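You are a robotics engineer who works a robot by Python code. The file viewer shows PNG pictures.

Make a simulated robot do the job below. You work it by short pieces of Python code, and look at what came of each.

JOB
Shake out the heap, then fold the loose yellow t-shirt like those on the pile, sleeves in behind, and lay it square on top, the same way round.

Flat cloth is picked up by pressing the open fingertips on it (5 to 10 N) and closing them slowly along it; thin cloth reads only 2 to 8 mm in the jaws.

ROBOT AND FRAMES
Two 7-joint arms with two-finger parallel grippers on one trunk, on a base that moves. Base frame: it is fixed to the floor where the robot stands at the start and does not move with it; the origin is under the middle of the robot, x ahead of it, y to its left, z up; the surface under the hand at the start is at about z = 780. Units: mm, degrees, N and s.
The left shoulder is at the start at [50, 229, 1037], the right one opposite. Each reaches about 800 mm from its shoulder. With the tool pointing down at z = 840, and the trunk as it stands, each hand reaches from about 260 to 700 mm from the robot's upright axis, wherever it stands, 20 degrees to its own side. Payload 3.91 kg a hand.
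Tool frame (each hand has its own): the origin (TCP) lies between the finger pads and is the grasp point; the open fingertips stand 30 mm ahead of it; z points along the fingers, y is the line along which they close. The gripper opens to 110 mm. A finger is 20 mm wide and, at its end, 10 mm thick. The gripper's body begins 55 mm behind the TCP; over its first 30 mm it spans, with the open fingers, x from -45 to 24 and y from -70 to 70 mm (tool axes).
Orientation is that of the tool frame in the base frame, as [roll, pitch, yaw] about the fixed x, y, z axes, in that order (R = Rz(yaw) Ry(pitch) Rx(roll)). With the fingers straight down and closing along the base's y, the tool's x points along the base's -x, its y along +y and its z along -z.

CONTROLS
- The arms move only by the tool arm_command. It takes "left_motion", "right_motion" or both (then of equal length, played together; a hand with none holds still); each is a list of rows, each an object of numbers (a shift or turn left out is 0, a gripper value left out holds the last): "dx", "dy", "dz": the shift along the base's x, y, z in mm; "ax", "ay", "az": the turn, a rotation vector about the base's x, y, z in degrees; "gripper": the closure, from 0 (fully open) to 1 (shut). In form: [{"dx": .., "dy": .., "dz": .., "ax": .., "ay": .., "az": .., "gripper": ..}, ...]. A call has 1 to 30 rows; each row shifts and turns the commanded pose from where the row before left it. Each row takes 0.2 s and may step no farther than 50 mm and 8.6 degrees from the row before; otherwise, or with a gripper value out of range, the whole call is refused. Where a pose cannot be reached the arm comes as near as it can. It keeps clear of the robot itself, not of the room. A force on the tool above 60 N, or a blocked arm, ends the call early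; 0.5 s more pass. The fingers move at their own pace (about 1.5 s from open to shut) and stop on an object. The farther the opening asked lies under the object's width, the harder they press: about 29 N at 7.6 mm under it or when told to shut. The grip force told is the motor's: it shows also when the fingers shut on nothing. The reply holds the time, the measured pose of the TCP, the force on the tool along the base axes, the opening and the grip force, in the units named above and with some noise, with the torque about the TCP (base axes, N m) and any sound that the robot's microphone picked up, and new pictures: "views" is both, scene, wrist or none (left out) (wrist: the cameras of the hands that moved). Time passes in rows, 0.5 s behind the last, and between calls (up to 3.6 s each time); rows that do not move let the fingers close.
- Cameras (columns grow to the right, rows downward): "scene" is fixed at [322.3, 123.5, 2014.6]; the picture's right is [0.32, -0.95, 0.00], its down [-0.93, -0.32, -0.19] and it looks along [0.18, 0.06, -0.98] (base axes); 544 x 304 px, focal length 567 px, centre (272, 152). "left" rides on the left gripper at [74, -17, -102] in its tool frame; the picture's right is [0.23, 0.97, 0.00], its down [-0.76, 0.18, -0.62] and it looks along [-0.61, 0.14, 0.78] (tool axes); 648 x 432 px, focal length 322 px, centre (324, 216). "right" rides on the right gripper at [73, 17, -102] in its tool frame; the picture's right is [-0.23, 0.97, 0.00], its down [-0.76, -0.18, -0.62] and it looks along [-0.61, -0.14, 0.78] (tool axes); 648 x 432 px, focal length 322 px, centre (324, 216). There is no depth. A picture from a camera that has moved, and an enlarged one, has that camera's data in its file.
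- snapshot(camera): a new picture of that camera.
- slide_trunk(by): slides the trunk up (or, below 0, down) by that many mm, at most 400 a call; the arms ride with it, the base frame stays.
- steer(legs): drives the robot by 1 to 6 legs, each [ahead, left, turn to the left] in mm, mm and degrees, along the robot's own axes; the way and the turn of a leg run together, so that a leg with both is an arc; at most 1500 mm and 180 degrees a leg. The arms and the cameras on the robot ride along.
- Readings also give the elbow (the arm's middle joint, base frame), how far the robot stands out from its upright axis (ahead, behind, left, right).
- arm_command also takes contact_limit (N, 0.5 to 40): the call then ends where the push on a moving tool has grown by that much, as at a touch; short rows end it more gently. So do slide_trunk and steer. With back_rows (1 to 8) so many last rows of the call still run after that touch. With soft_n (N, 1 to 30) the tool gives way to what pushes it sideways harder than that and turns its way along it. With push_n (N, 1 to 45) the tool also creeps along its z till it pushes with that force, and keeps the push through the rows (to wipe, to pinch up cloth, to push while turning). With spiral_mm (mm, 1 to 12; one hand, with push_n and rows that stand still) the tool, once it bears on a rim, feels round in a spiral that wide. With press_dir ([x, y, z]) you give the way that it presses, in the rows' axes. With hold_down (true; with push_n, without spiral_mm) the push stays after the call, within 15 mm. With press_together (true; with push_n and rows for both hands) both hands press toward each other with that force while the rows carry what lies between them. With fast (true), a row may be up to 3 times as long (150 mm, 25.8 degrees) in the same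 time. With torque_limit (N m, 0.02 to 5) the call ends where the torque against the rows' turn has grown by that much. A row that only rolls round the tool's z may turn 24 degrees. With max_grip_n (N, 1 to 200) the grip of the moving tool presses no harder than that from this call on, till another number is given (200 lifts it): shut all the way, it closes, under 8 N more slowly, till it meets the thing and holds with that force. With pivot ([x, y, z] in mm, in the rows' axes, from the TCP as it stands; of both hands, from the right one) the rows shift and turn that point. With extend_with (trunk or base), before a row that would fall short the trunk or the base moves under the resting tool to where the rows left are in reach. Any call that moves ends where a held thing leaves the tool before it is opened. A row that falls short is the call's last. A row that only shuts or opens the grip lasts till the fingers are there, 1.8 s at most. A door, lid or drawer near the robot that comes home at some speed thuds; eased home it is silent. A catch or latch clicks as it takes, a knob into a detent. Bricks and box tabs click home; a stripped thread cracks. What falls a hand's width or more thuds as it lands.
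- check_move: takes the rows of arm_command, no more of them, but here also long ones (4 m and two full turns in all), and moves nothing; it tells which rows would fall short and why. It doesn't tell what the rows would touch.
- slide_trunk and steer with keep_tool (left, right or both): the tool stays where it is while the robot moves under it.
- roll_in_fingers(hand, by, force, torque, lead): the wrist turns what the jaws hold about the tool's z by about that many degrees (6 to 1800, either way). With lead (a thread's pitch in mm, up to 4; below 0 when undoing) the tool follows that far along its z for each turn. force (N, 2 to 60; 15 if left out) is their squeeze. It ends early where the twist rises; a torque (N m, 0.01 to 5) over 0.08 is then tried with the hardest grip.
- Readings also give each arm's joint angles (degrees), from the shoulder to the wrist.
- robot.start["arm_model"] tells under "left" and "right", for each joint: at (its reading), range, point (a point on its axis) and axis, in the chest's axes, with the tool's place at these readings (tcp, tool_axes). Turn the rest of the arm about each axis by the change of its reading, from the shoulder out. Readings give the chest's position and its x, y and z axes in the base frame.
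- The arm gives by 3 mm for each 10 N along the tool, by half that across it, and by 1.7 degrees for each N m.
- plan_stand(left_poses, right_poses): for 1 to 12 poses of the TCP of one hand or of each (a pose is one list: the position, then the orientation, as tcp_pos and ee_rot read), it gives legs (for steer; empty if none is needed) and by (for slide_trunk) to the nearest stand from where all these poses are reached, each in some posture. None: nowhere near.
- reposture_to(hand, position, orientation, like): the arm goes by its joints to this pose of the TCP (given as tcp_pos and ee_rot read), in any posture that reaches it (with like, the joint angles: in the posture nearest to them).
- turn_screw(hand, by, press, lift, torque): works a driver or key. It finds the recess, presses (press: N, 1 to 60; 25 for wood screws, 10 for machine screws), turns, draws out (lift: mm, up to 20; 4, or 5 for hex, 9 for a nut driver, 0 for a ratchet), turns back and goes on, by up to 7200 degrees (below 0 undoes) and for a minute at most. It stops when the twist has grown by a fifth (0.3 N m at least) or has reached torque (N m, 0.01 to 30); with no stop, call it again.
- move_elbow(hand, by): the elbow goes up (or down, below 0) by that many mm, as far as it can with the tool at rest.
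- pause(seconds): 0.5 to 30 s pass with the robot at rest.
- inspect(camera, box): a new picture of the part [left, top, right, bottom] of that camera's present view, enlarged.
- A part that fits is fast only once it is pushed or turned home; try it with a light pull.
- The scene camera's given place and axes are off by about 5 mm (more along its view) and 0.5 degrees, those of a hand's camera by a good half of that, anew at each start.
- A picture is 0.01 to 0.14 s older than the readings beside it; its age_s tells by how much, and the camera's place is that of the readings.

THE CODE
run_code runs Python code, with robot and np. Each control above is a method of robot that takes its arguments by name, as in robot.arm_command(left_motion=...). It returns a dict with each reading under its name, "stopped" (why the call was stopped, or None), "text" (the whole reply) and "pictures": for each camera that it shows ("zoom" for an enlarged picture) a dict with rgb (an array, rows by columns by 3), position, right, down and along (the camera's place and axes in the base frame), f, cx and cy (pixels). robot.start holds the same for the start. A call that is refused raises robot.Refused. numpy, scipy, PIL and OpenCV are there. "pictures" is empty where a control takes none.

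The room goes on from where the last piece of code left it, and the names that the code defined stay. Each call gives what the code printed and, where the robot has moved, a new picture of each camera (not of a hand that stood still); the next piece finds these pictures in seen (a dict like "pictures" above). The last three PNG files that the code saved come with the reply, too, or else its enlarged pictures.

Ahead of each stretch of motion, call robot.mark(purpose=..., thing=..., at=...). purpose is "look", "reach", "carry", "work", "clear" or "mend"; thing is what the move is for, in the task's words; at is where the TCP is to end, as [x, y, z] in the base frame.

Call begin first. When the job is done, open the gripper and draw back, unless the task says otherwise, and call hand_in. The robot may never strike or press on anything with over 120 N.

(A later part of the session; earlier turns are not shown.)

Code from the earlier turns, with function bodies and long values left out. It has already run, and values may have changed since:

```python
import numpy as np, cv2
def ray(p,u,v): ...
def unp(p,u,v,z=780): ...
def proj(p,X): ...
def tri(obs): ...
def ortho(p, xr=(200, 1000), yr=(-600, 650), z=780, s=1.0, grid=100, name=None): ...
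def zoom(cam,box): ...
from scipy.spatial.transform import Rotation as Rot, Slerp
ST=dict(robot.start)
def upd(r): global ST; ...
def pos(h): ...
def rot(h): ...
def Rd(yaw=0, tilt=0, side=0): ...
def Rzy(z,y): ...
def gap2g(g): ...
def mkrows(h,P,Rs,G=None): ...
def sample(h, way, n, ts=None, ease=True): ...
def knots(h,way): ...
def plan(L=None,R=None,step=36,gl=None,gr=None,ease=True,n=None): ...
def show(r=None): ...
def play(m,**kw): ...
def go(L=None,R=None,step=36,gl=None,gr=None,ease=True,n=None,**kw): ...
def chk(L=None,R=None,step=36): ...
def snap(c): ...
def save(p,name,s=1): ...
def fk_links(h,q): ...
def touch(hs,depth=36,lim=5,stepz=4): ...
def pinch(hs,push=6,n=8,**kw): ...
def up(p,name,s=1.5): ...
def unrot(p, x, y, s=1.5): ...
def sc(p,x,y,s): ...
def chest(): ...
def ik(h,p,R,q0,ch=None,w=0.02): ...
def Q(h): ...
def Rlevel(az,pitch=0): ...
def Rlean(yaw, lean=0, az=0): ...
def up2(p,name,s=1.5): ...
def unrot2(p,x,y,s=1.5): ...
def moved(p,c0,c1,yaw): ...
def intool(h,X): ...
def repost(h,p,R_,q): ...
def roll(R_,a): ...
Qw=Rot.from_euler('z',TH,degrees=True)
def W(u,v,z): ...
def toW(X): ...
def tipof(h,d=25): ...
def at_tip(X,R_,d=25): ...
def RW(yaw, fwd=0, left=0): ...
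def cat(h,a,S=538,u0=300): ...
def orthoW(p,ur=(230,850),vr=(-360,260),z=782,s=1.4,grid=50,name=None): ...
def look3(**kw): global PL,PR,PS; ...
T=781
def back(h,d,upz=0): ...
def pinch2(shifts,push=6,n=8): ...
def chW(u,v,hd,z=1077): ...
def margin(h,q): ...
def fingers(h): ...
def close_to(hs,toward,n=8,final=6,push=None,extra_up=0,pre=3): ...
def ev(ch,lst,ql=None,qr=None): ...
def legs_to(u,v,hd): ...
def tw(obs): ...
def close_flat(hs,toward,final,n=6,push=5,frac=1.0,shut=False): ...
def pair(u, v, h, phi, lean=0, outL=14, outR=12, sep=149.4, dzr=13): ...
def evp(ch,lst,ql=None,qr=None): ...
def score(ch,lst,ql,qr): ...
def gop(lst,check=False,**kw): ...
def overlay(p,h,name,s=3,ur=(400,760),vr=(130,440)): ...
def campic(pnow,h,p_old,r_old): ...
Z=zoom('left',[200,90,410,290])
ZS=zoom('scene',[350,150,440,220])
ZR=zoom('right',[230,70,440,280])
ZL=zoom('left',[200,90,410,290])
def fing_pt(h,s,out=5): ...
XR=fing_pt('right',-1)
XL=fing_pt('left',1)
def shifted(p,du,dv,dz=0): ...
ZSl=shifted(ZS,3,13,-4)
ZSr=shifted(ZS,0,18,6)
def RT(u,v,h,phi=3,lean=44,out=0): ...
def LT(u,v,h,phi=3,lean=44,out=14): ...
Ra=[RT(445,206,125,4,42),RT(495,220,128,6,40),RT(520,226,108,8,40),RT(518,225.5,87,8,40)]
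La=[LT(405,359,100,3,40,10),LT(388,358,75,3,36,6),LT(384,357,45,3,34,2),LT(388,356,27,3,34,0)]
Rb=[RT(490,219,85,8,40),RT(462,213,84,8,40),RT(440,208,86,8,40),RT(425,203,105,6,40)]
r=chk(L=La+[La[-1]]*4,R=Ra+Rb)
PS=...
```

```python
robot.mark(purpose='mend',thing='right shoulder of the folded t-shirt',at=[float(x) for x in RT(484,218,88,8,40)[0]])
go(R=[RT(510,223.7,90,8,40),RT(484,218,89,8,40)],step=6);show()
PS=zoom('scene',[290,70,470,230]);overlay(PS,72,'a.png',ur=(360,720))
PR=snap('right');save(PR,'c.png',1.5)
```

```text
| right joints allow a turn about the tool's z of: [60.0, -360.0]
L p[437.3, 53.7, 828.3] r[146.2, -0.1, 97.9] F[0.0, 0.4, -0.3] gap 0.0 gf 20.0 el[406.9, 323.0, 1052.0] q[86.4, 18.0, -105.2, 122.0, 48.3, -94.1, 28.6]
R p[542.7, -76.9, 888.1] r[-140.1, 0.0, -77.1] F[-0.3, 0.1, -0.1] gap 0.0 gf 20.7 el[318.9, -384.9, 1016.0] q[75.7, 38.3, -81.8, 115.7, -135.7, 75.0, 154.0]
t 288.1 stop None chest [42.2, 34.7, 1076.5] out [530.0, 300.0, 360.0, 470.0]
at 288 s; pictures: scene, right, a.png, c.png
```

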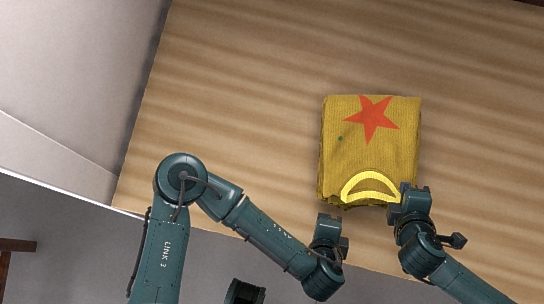

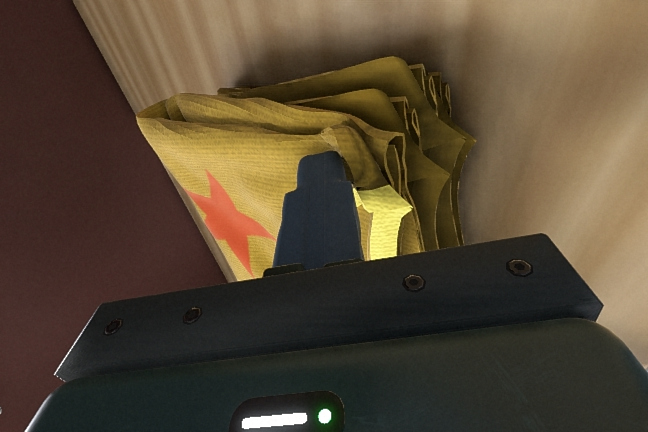

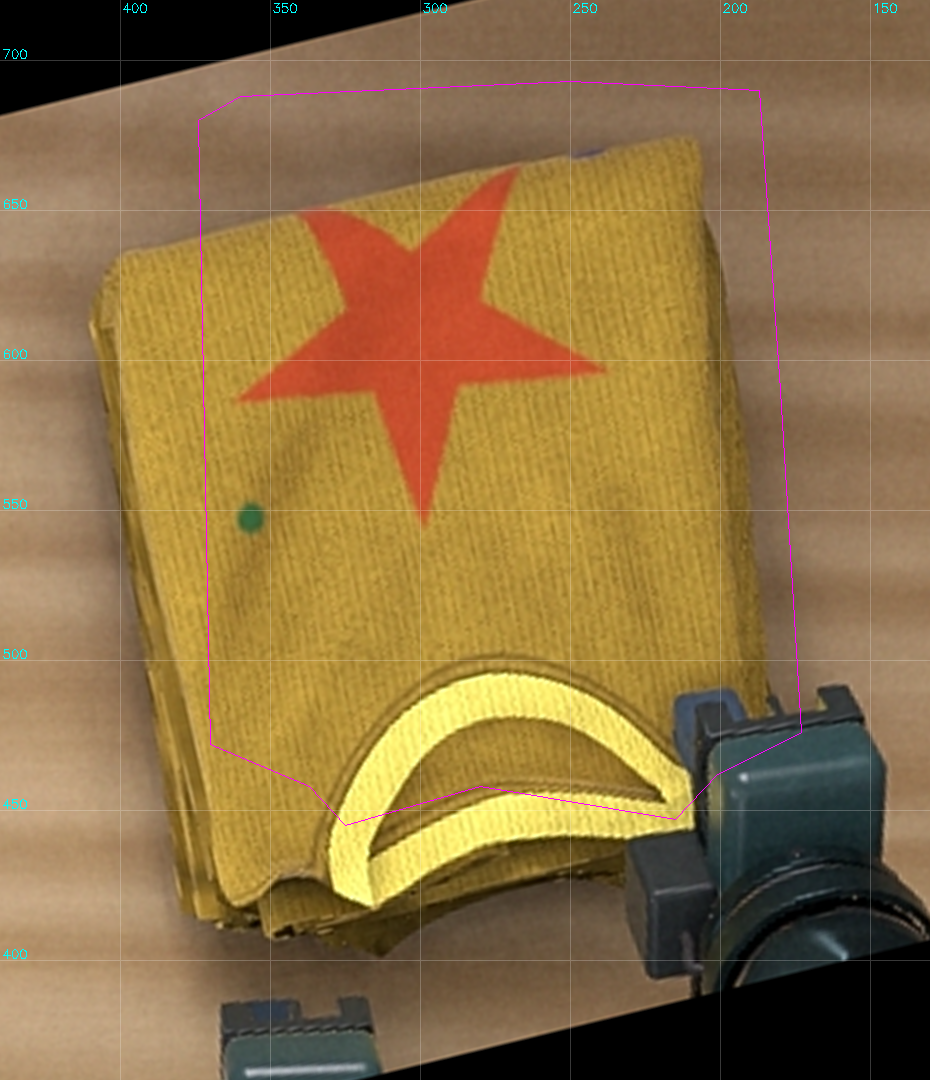

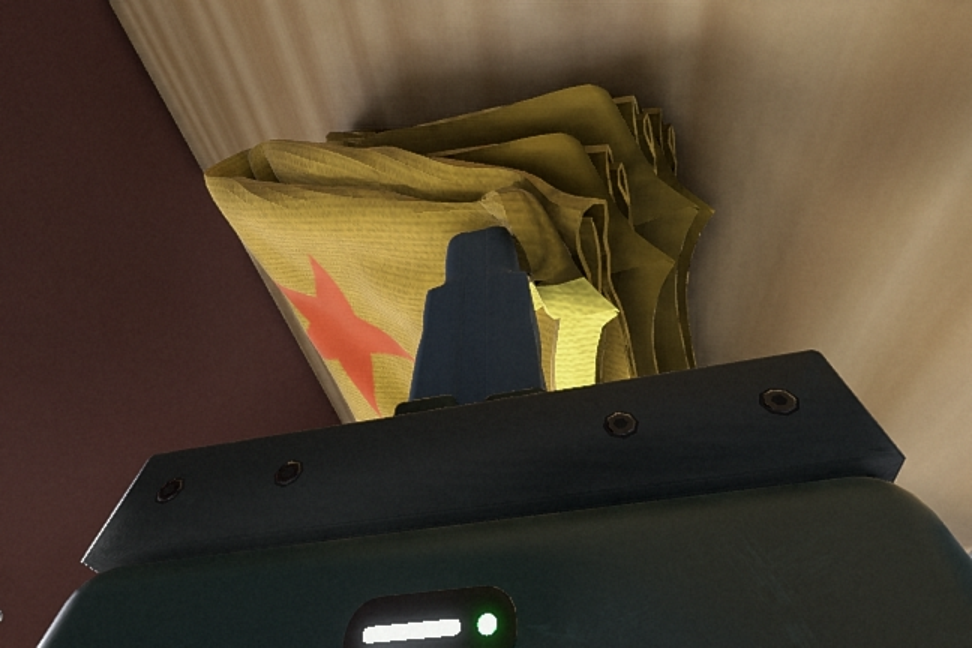

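```python
robot.mark(purpose='mend',thing='right shoulder of the folded t-shirt',at=[float(x) for x in RT(418,190,112,6,40)[0]])
go(R=[RT(468,211,87,8,40),RT(448,204,88,8,40),RT(418,190,112,6,40)],step=7);show()
PS=zoom('scene',[290,70,470,230]);overlay(PS,72,'a.png',ur=(360,720))
PR=snap('right');save(PR,'c.png',1.5);PL=snap('left');save(PL,'b.png',1.5)
```

```text
| right joints allow a turn about the tool's z of: [60.0, -360.0]
L p[437.3, 53.7, 828.3] r[146.2, -0.1, 97.9] F[0.2, 0.4, -0.2] gap 0.0 gf 20.6 el[406.9, 323.0, 1052.0] q[86.4, 18.0, -105.3, 121.9, 48.3, -94.1, 28.6]
R p[478.9, -110.8, 912.6] r[-140.1, 0.0, -78.7] F[-0.1, 0.0, -0.1] gap 0.0 gf 20.9 el[286.0, -425.1, 1028.2] q[76.5, 48.0, -79.6, 131.6, -133.6, 81.1, 159.2]
t 291.0 stop None chest [42.2, 34.7, 1076.9] out [470.0, 300.0, 360.0, 510.0]
at 291 s; pictures: scene, right, a.png, c.png, b.png
```

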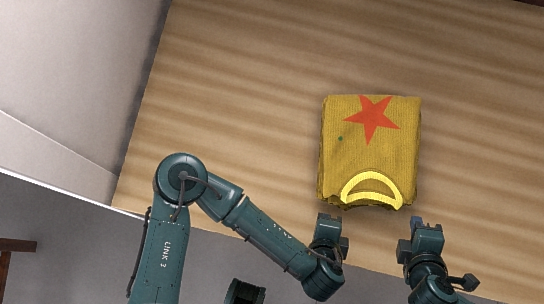

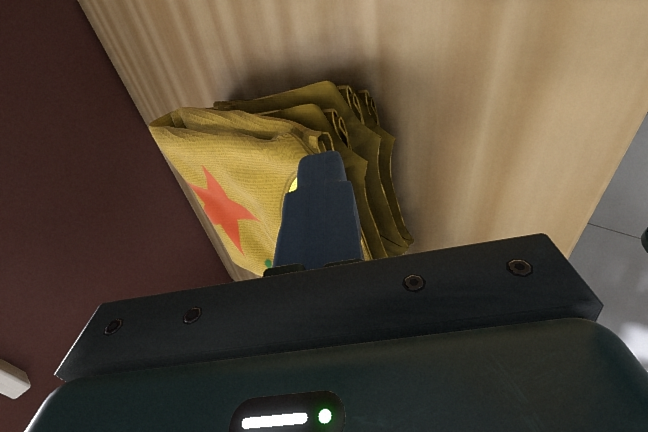

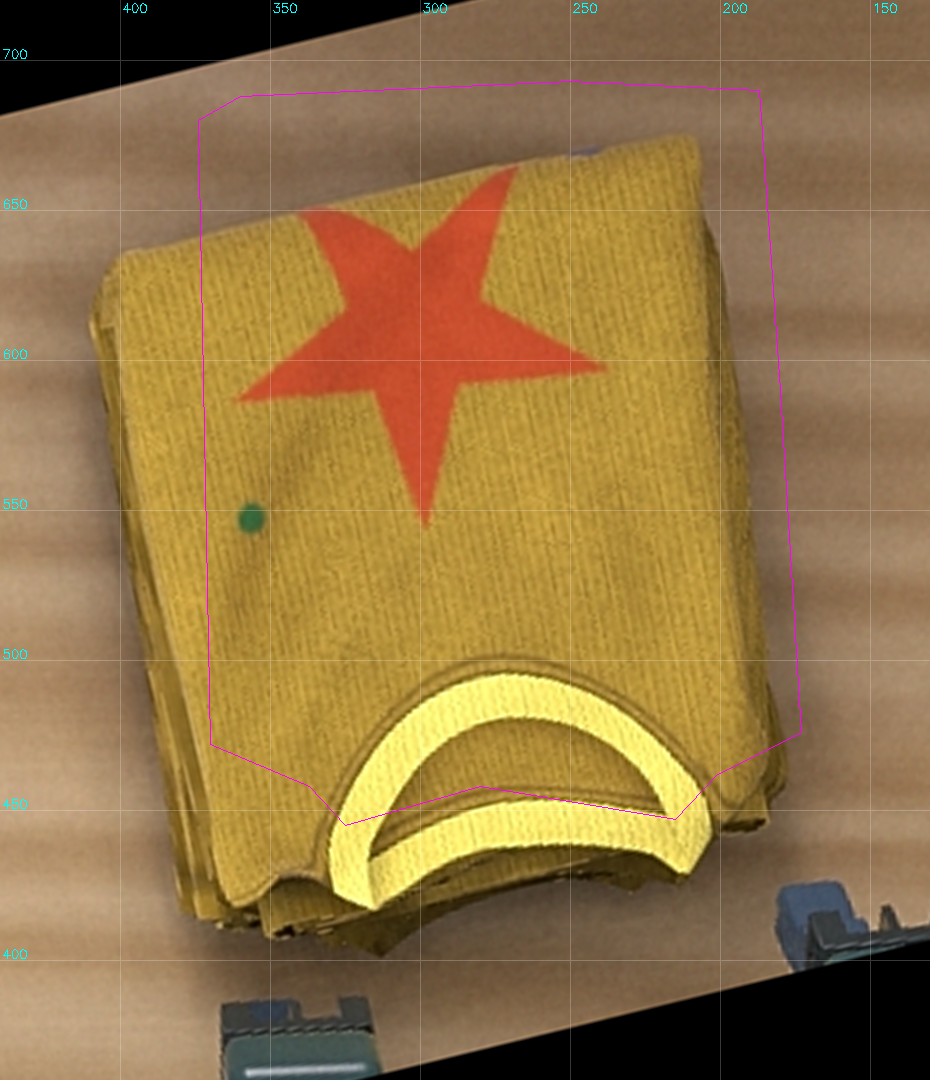

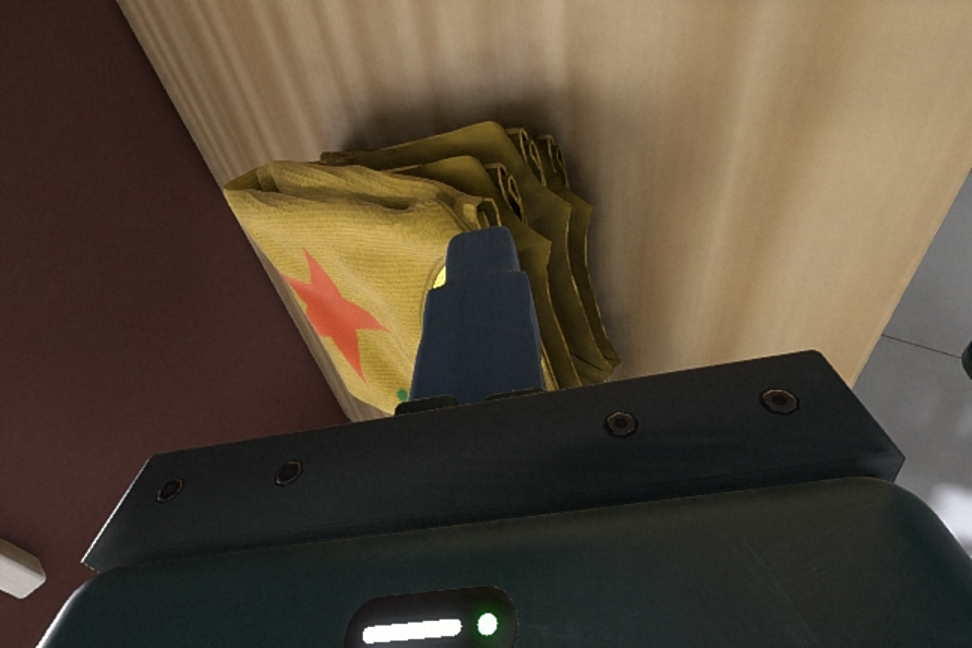

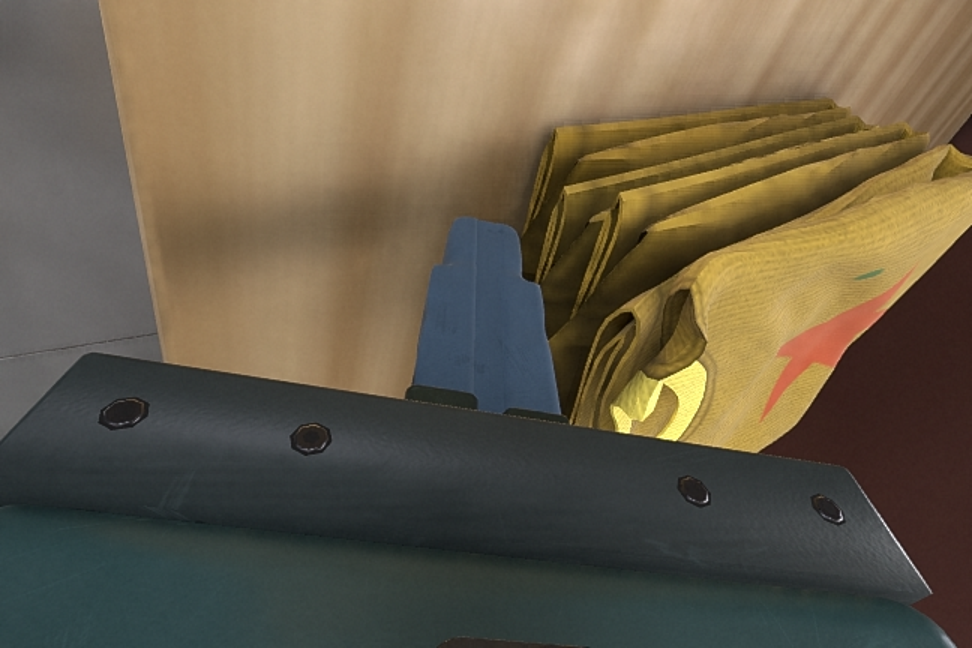

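```python
robot.mark(purpose='mend',thing='pile of folded t-shirts',at=[float(x) for x in LT(436,357,26,3,34,0)[0]])
go(L=[LT(436,357,26,3,34,0)],step=5,contact_limit=10);show()
PS=zoom('scene',[290,60,470,230]);overlay(PS,72,'a.png',ur=(380,740))
PL=snap('left');save(PL,'b.png',1.5)
```

```text
| left joints allow a turn about the tool's z of: [220.0, -220.0]
L p[484.0, 58.3, 828.1] r[145.9, 0.1, 97.9] F[-1.1, 0.9, 0.6] gap 0.0 gf 20.0 el[404.9, 334.0, 1060.1] q[87.6, 20.2, -105.5, 115.0, 48.4, -87.8, 21.8]
R p[478.9, -110.5, 912.6] r[-140.1, 0.0, -78.7] F[-0.2, 0.1, -0.5] gap 0.0 gf 20.6 el[285.9, -424.0, 1029.2] q[76.4, 47.9, -79.7, 131.6, -133.8, 81.0, 159.2]
t 293.5 stop None chest [42.0, 34.8, 1077.5] out [470.0, 300.0, 370.0, 510.0]
at 294 s; pictures: scene, left, a.png, b.png
```

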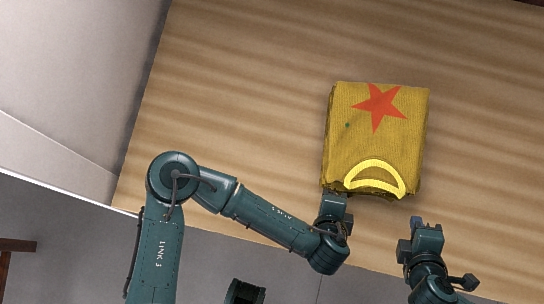

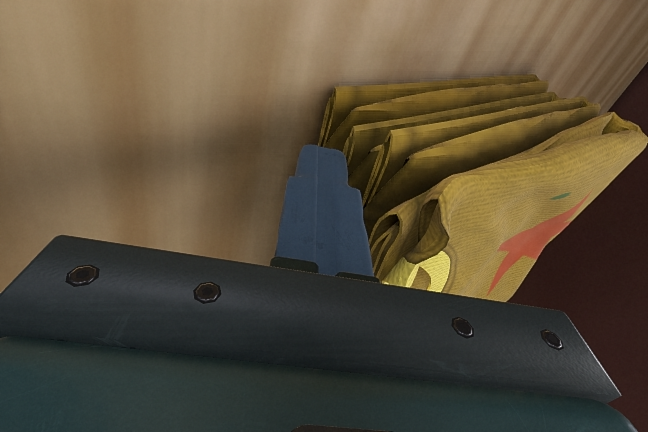

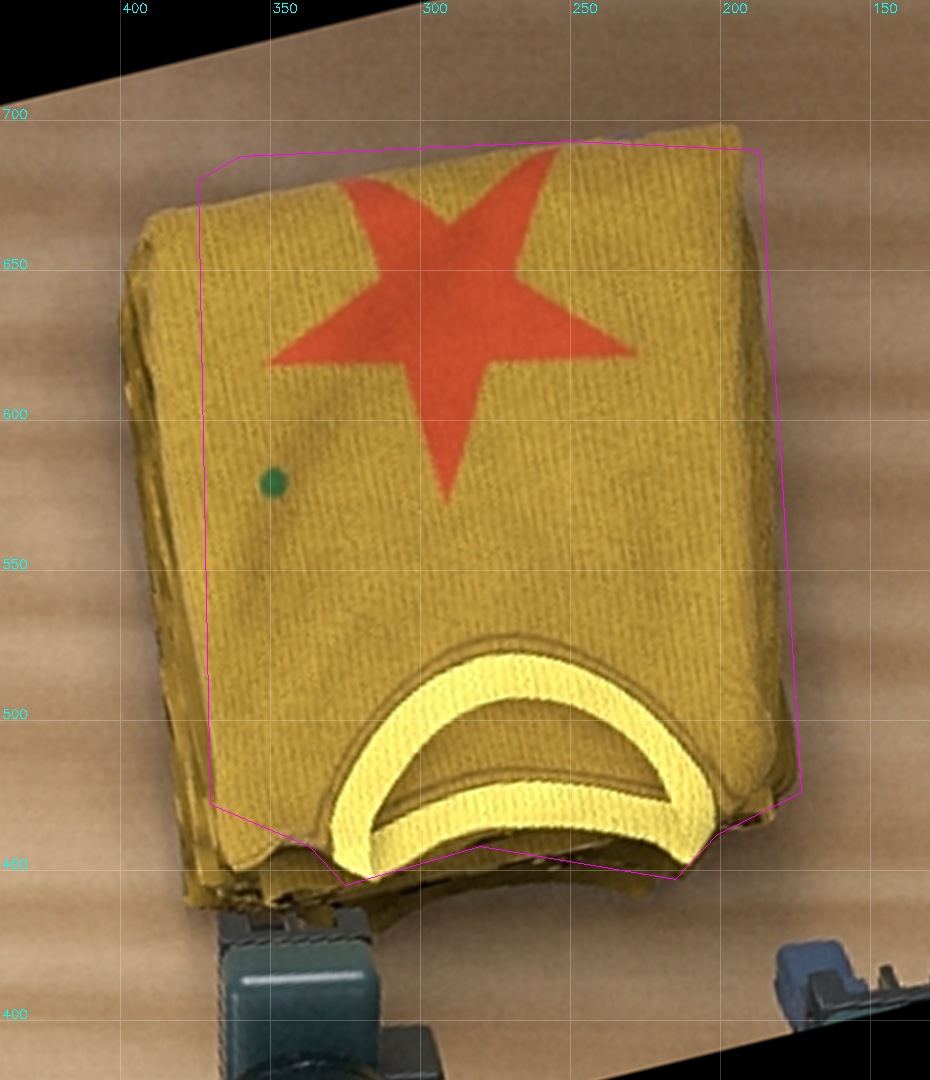

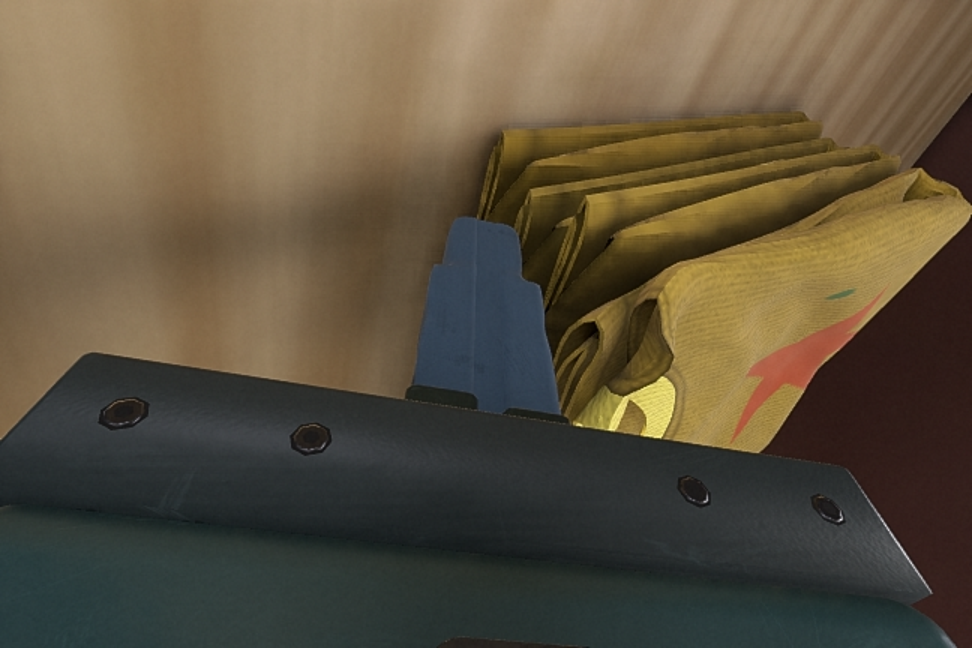

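```python
robot.mark(purpose='mend',thing='pile of folded t-shirts',at=[float(x) for x in LT(450,360,26,3,34,0)[0]])
go(L=[LT(450,360,26,3,34,0)],step=4,contact_limit=10);show()
PS=zoom('scene',[290,60,470,230]);overlay(PS,72,'a.png',ur=(380,740))
Lc=[LT(425,360,34,3,34,0),LT(400,375,90,3,30,4),LT(395,410,190,3,22,8)]
Rc=[RT(414,184,120,6,40),RT(408,165,150,6,34),RT(405,130,200,6,24)]
chk(L=Lc,R=Rc);None
```

```text
| left joints allow a turn about the tool's z of: [220.0, -220.0]
L p[496.9, 63.3, 827.3] r[145.9, 0.1, 97.9] F[-1.1, 0.7, -0.4] gap 0.0 gf 19.8 el[404.1, 339.9, 1059.8] q[87.7, 21.2, -105.4, 113.3, 48.4, -86.1, 19.5]
R p[479.0, -110.5, 912.5] r[-140.1, 0.0, -78.7] F[-0.2, 0.1, -0.3] gap 0.0 gf 20.8 el[285.9, -424.0, 1029.2] q[76.4, 47.9, -79.7, 131.6, -133.7, 81.0, 159.2]
t 294.6 stop None chest [42.1, 34.8, 1077.4] out [480.0, 300.0, 380.0, 510.0]
every row is in reach
at 295 s; pictures: scene, left, a.png
```

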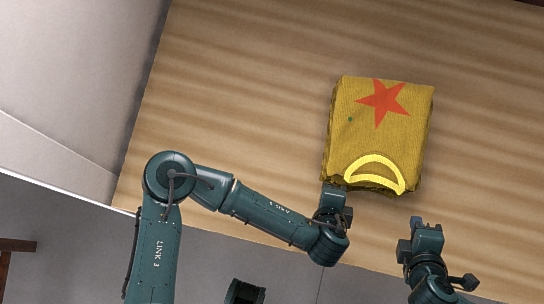

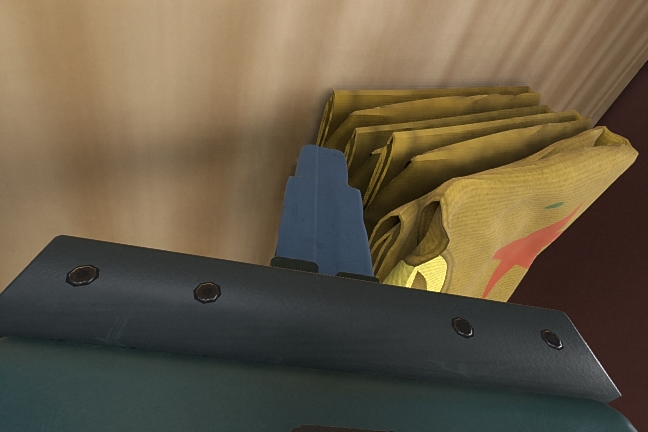

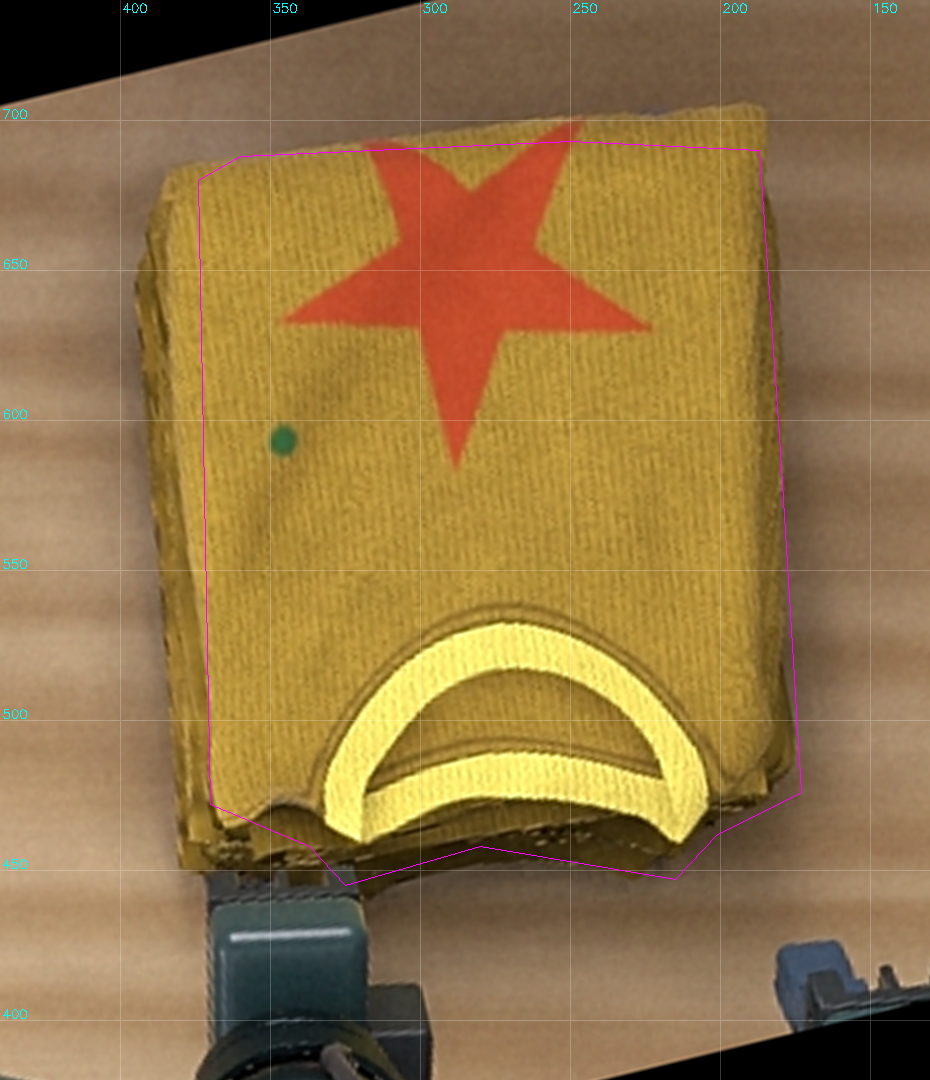

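```python
ZS=zoom('scene',[315,140,425,205]);save(ZS,'a.png',2)
ZL=zoom('left',[340,90,648,310]);save(ZL,'b.png',1.7)
ZR=zoom('right',[130,70,430,280]);save(ZR,'c.png',1.7)
```

```text
at 295 s; pictures: a.png, b.png, c.png
```

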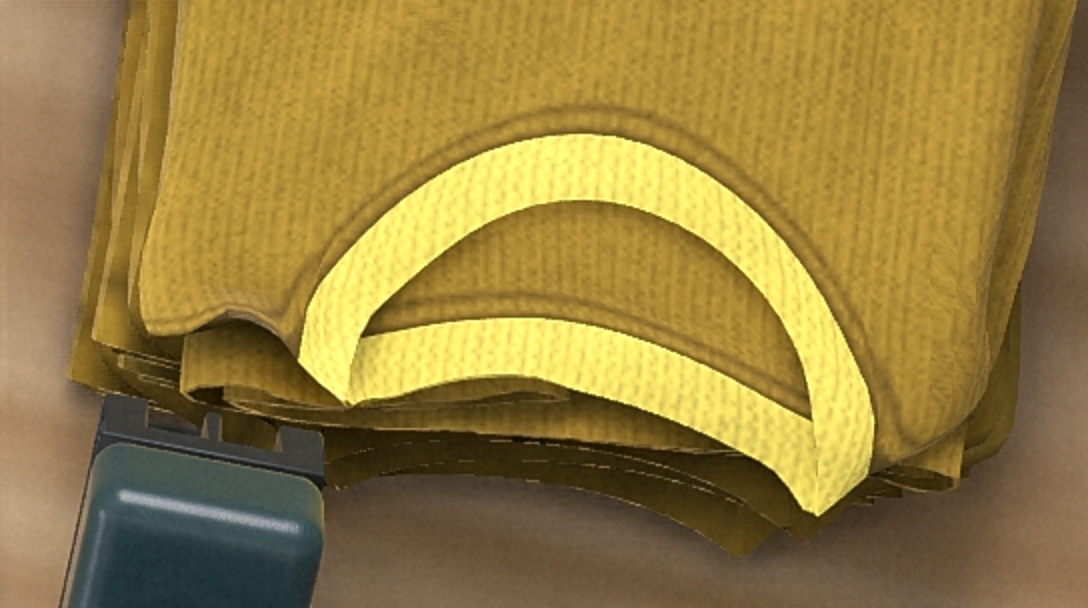

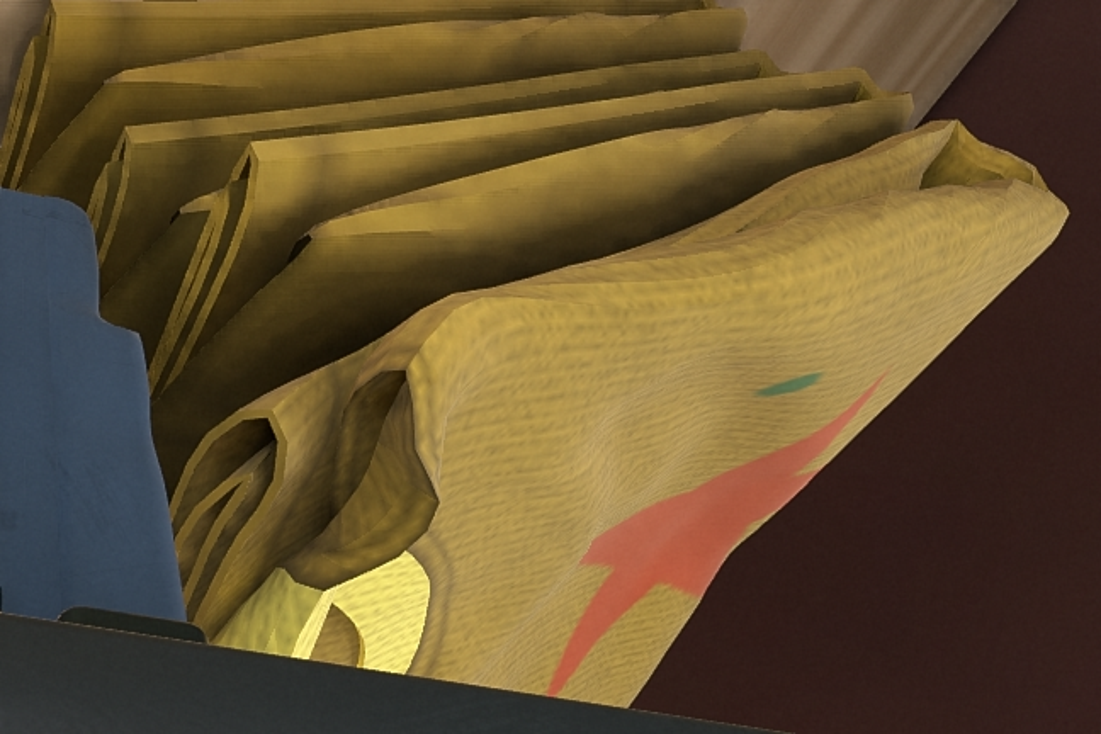

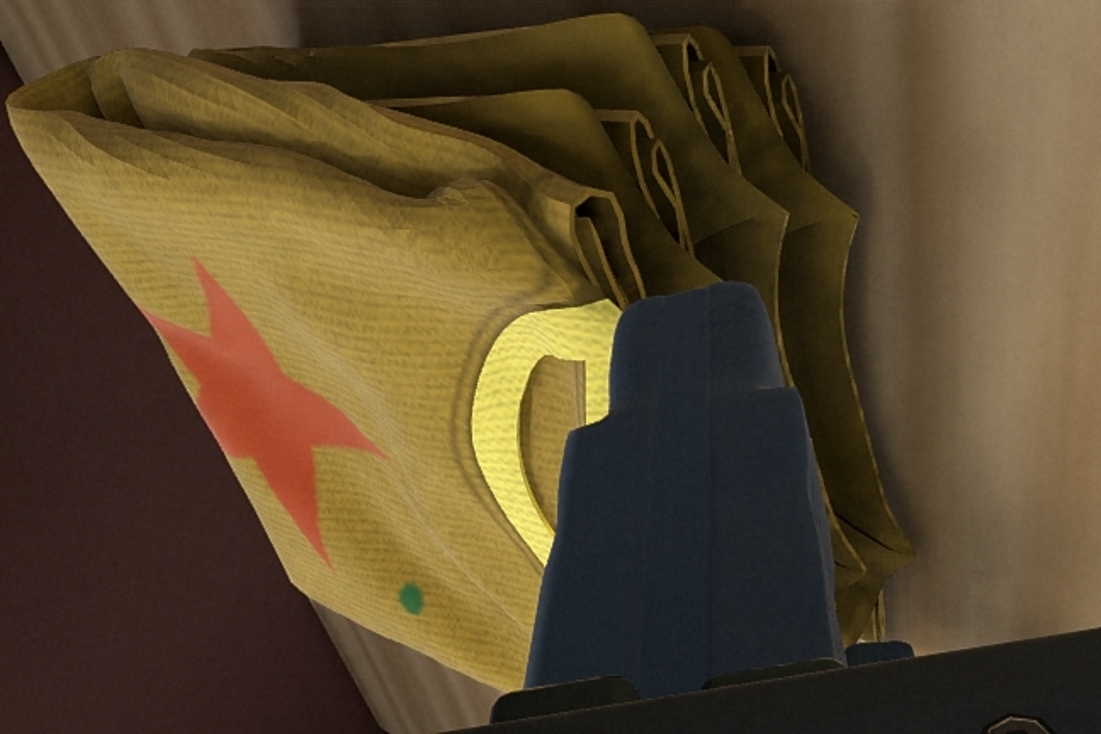

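```python
ZF=zoom('scene',[300,60,460,215]);save(ZF,'a.png',2)
ZSl=shifted(ZS,3,13,-4)
for nm,a,b in [('arch top',(232,312),(438,502)),('shoulder corner',(150,330),(410,368)),('hem corner',(185,388),(268,418)),('collar root',(300,358),(330,590))]:
    print(nm,tw([sc(ZSl,*a,2),sc(ZL,*b,1.7)]))
print('green',tw([sc(ZL,790,385,1.7),sc(ZR,411,598,1.7)]))
print('star tip',tw([sc(ZL,550,697,1.7),sc(ZR,389,458,1.7)]))
print('star left arm',tw([sc(ZL,886,370,1.7),sc(ZR,330,570,1.7)]))
print('far left corner',tw([sc(ZL,1068,210,1.7),sc(ZR,293,582,1.7)]))
```

```text
arch top (array([474., 361.,  81.]), [[1.0, 1.0], [2.0, -2.0]])
shoulder corner (array([467., 377.,  72.]), [[2.0, 2.0], [4.0, -4.0]])
hem corner (array([457., 366.,  65.]), [[2.0, 2.0], [4.0, -4.0]])
collar root (array([468., 345.,  78.]), [[0.0, 0.0], [1.0, -1.0]])
green (array([592., 358.,  86.]), [[15.0, 5.0], [6.0, -5.0]])
star tip (array([566., 288.,  90.]), [[-1.0, -0.0], [-0.0, 0.0]])
star left arm (array([629., 359.,  91.]), [[16.0, 5.0], [6.0, -5.0]])
far left corner (array([676., 393.,  90.]), [[16.0, 4.0], [6.0, -5.0]])
at 295 s; pictures: a.png
```

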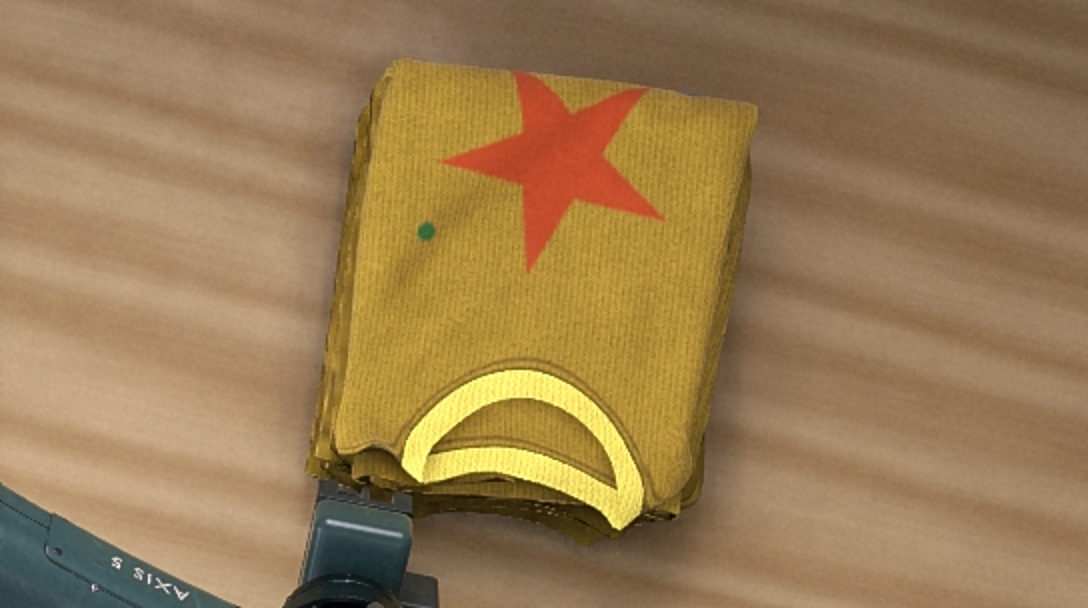

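```python
robot.mark(purpose='clear',thing='folded yellow t-shirt on the pile',at=[float(x) for x in Lc[-1][0]])
m=plan(Lc,Rc,step=18)
n=len(m['left_motion']);print(n)
for k in m:
    for i,r_ in enumerate(m[k]):
        r_.pop('gripper',None)
        if i>=n//2-1: r_['gripper']=0.0
play(m);show()
PS=zoom('scene',[290,55,470,220]);overlay(PS,78,'a.png',ur=(380,740))
PL=snap('left');PR=snap('right');save(PL,'b.png',1.5);save(PR,'c.png',1.5)
```

```text
11
| left joints allow a turn about the tool's z of: [180.0, -170.0] right joints allow a turn about the tool's z of: [30.0, -310.0]
L p[443.9, 112.1, 994.3] r[157.7, 7.6, 95.1] F[0.1, 0.2, -0.3] gap 109.5 gf 0.0 el[360.1, 427.2, 1131.8] q[102.0, 38.9, -83.1, 126.4, 83.1, -91.1, 7.0]
R p[476.5, -170.4, 1003.6] r[-155.9, -0.1, -79.0] F[-0.5, -0.2, -0.4] gap 110.0 gf 0.2 el[272.2, -441.0, 1086.1] q[90.7, 52.5, -70.5, 121.0, -98.9, 92.8, 142.8]
t 297.4 stop None chest [42.2, 34.7, 1077.1] out [520.0, 300.0, 470.0, 530.0]
at 297 s; pictures: scene, right, left, a.png, b.png, c.png
```

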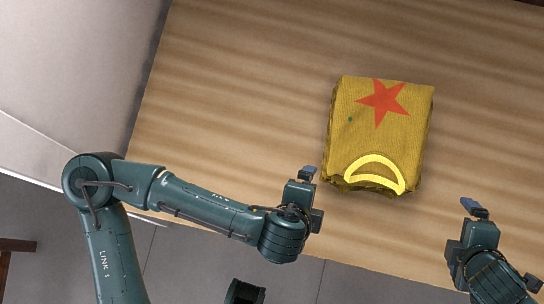

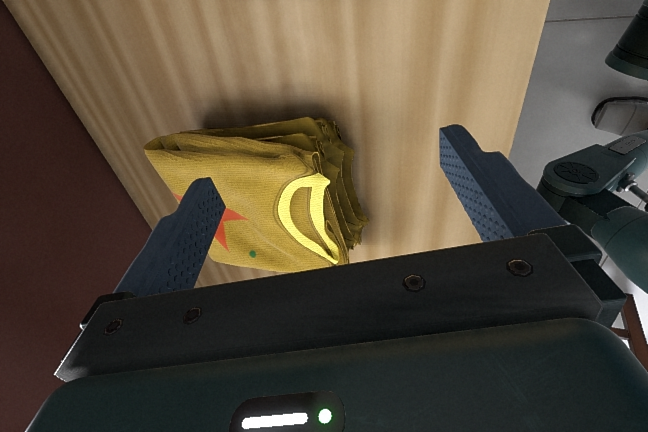

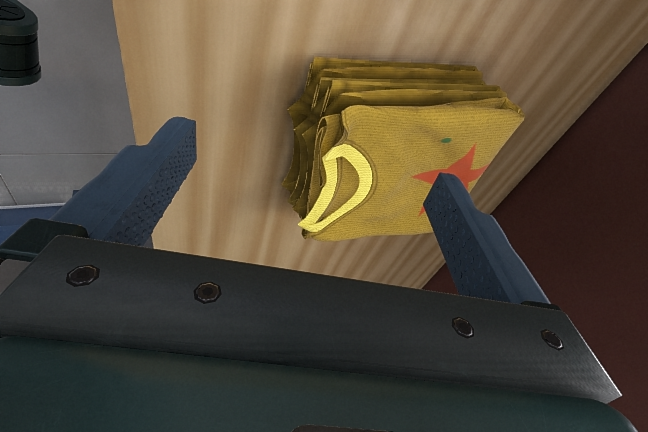

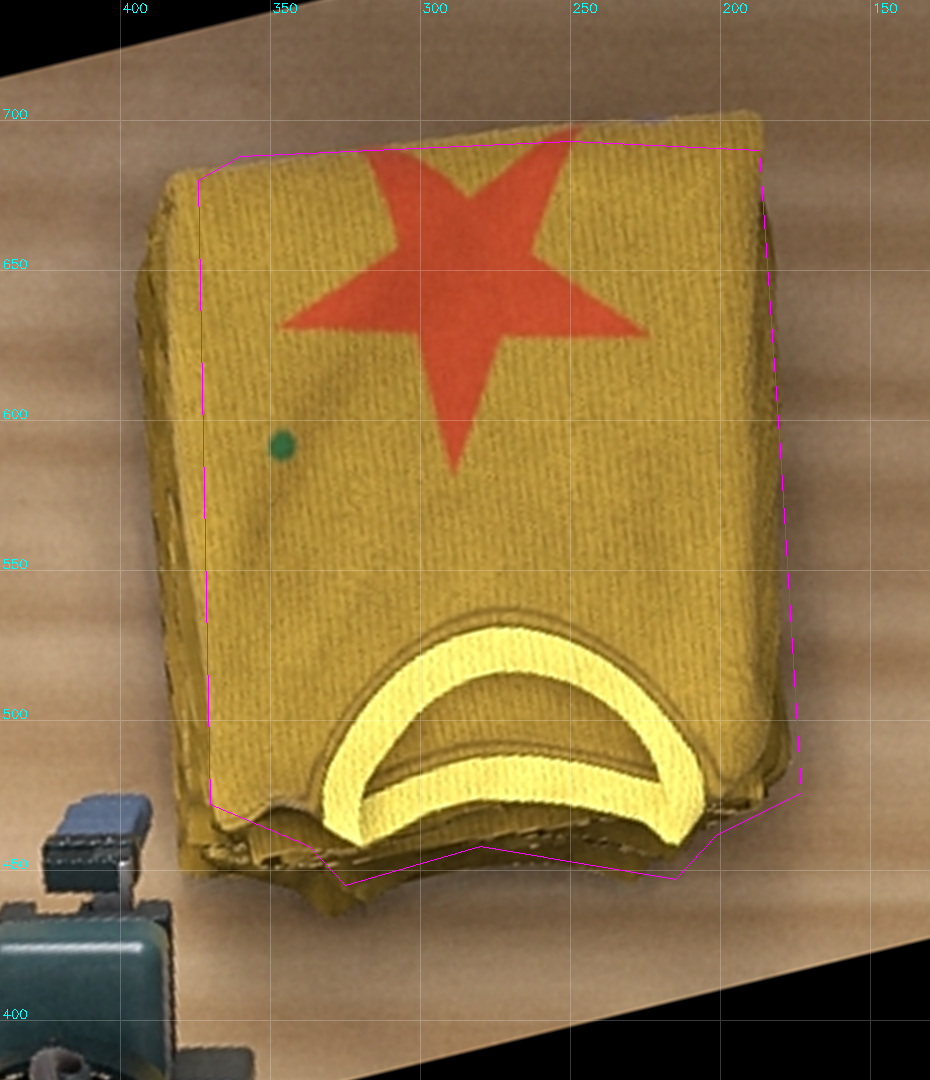

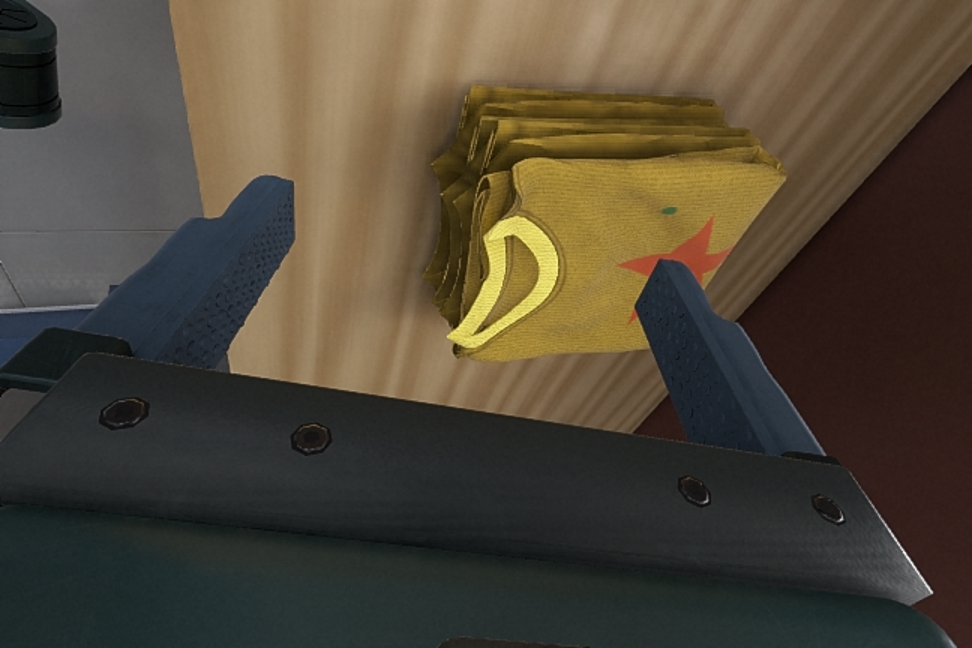

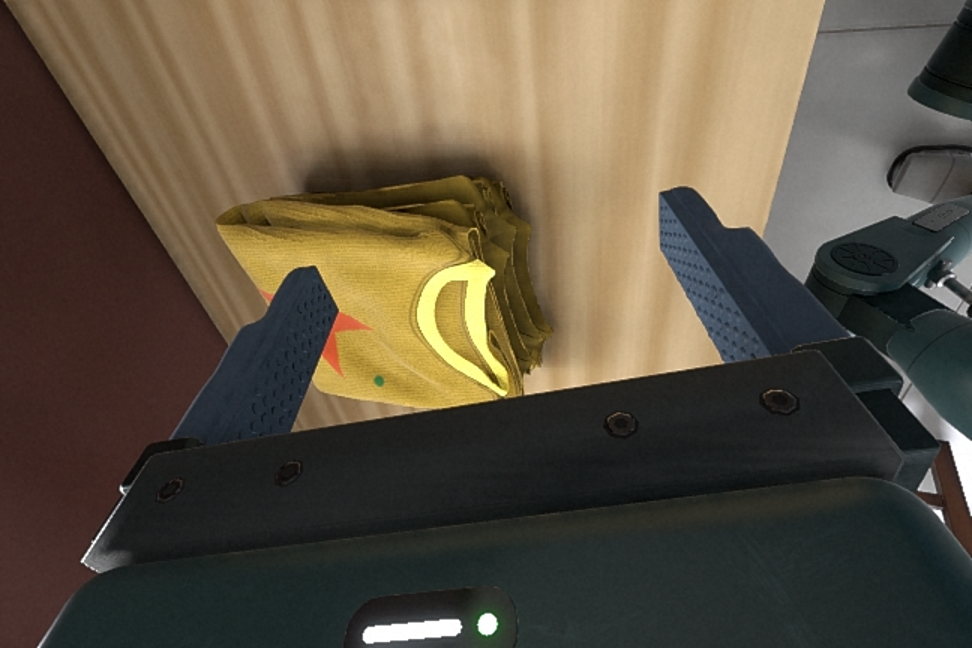

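Request:
hand_in()

```text
Handed in.
```

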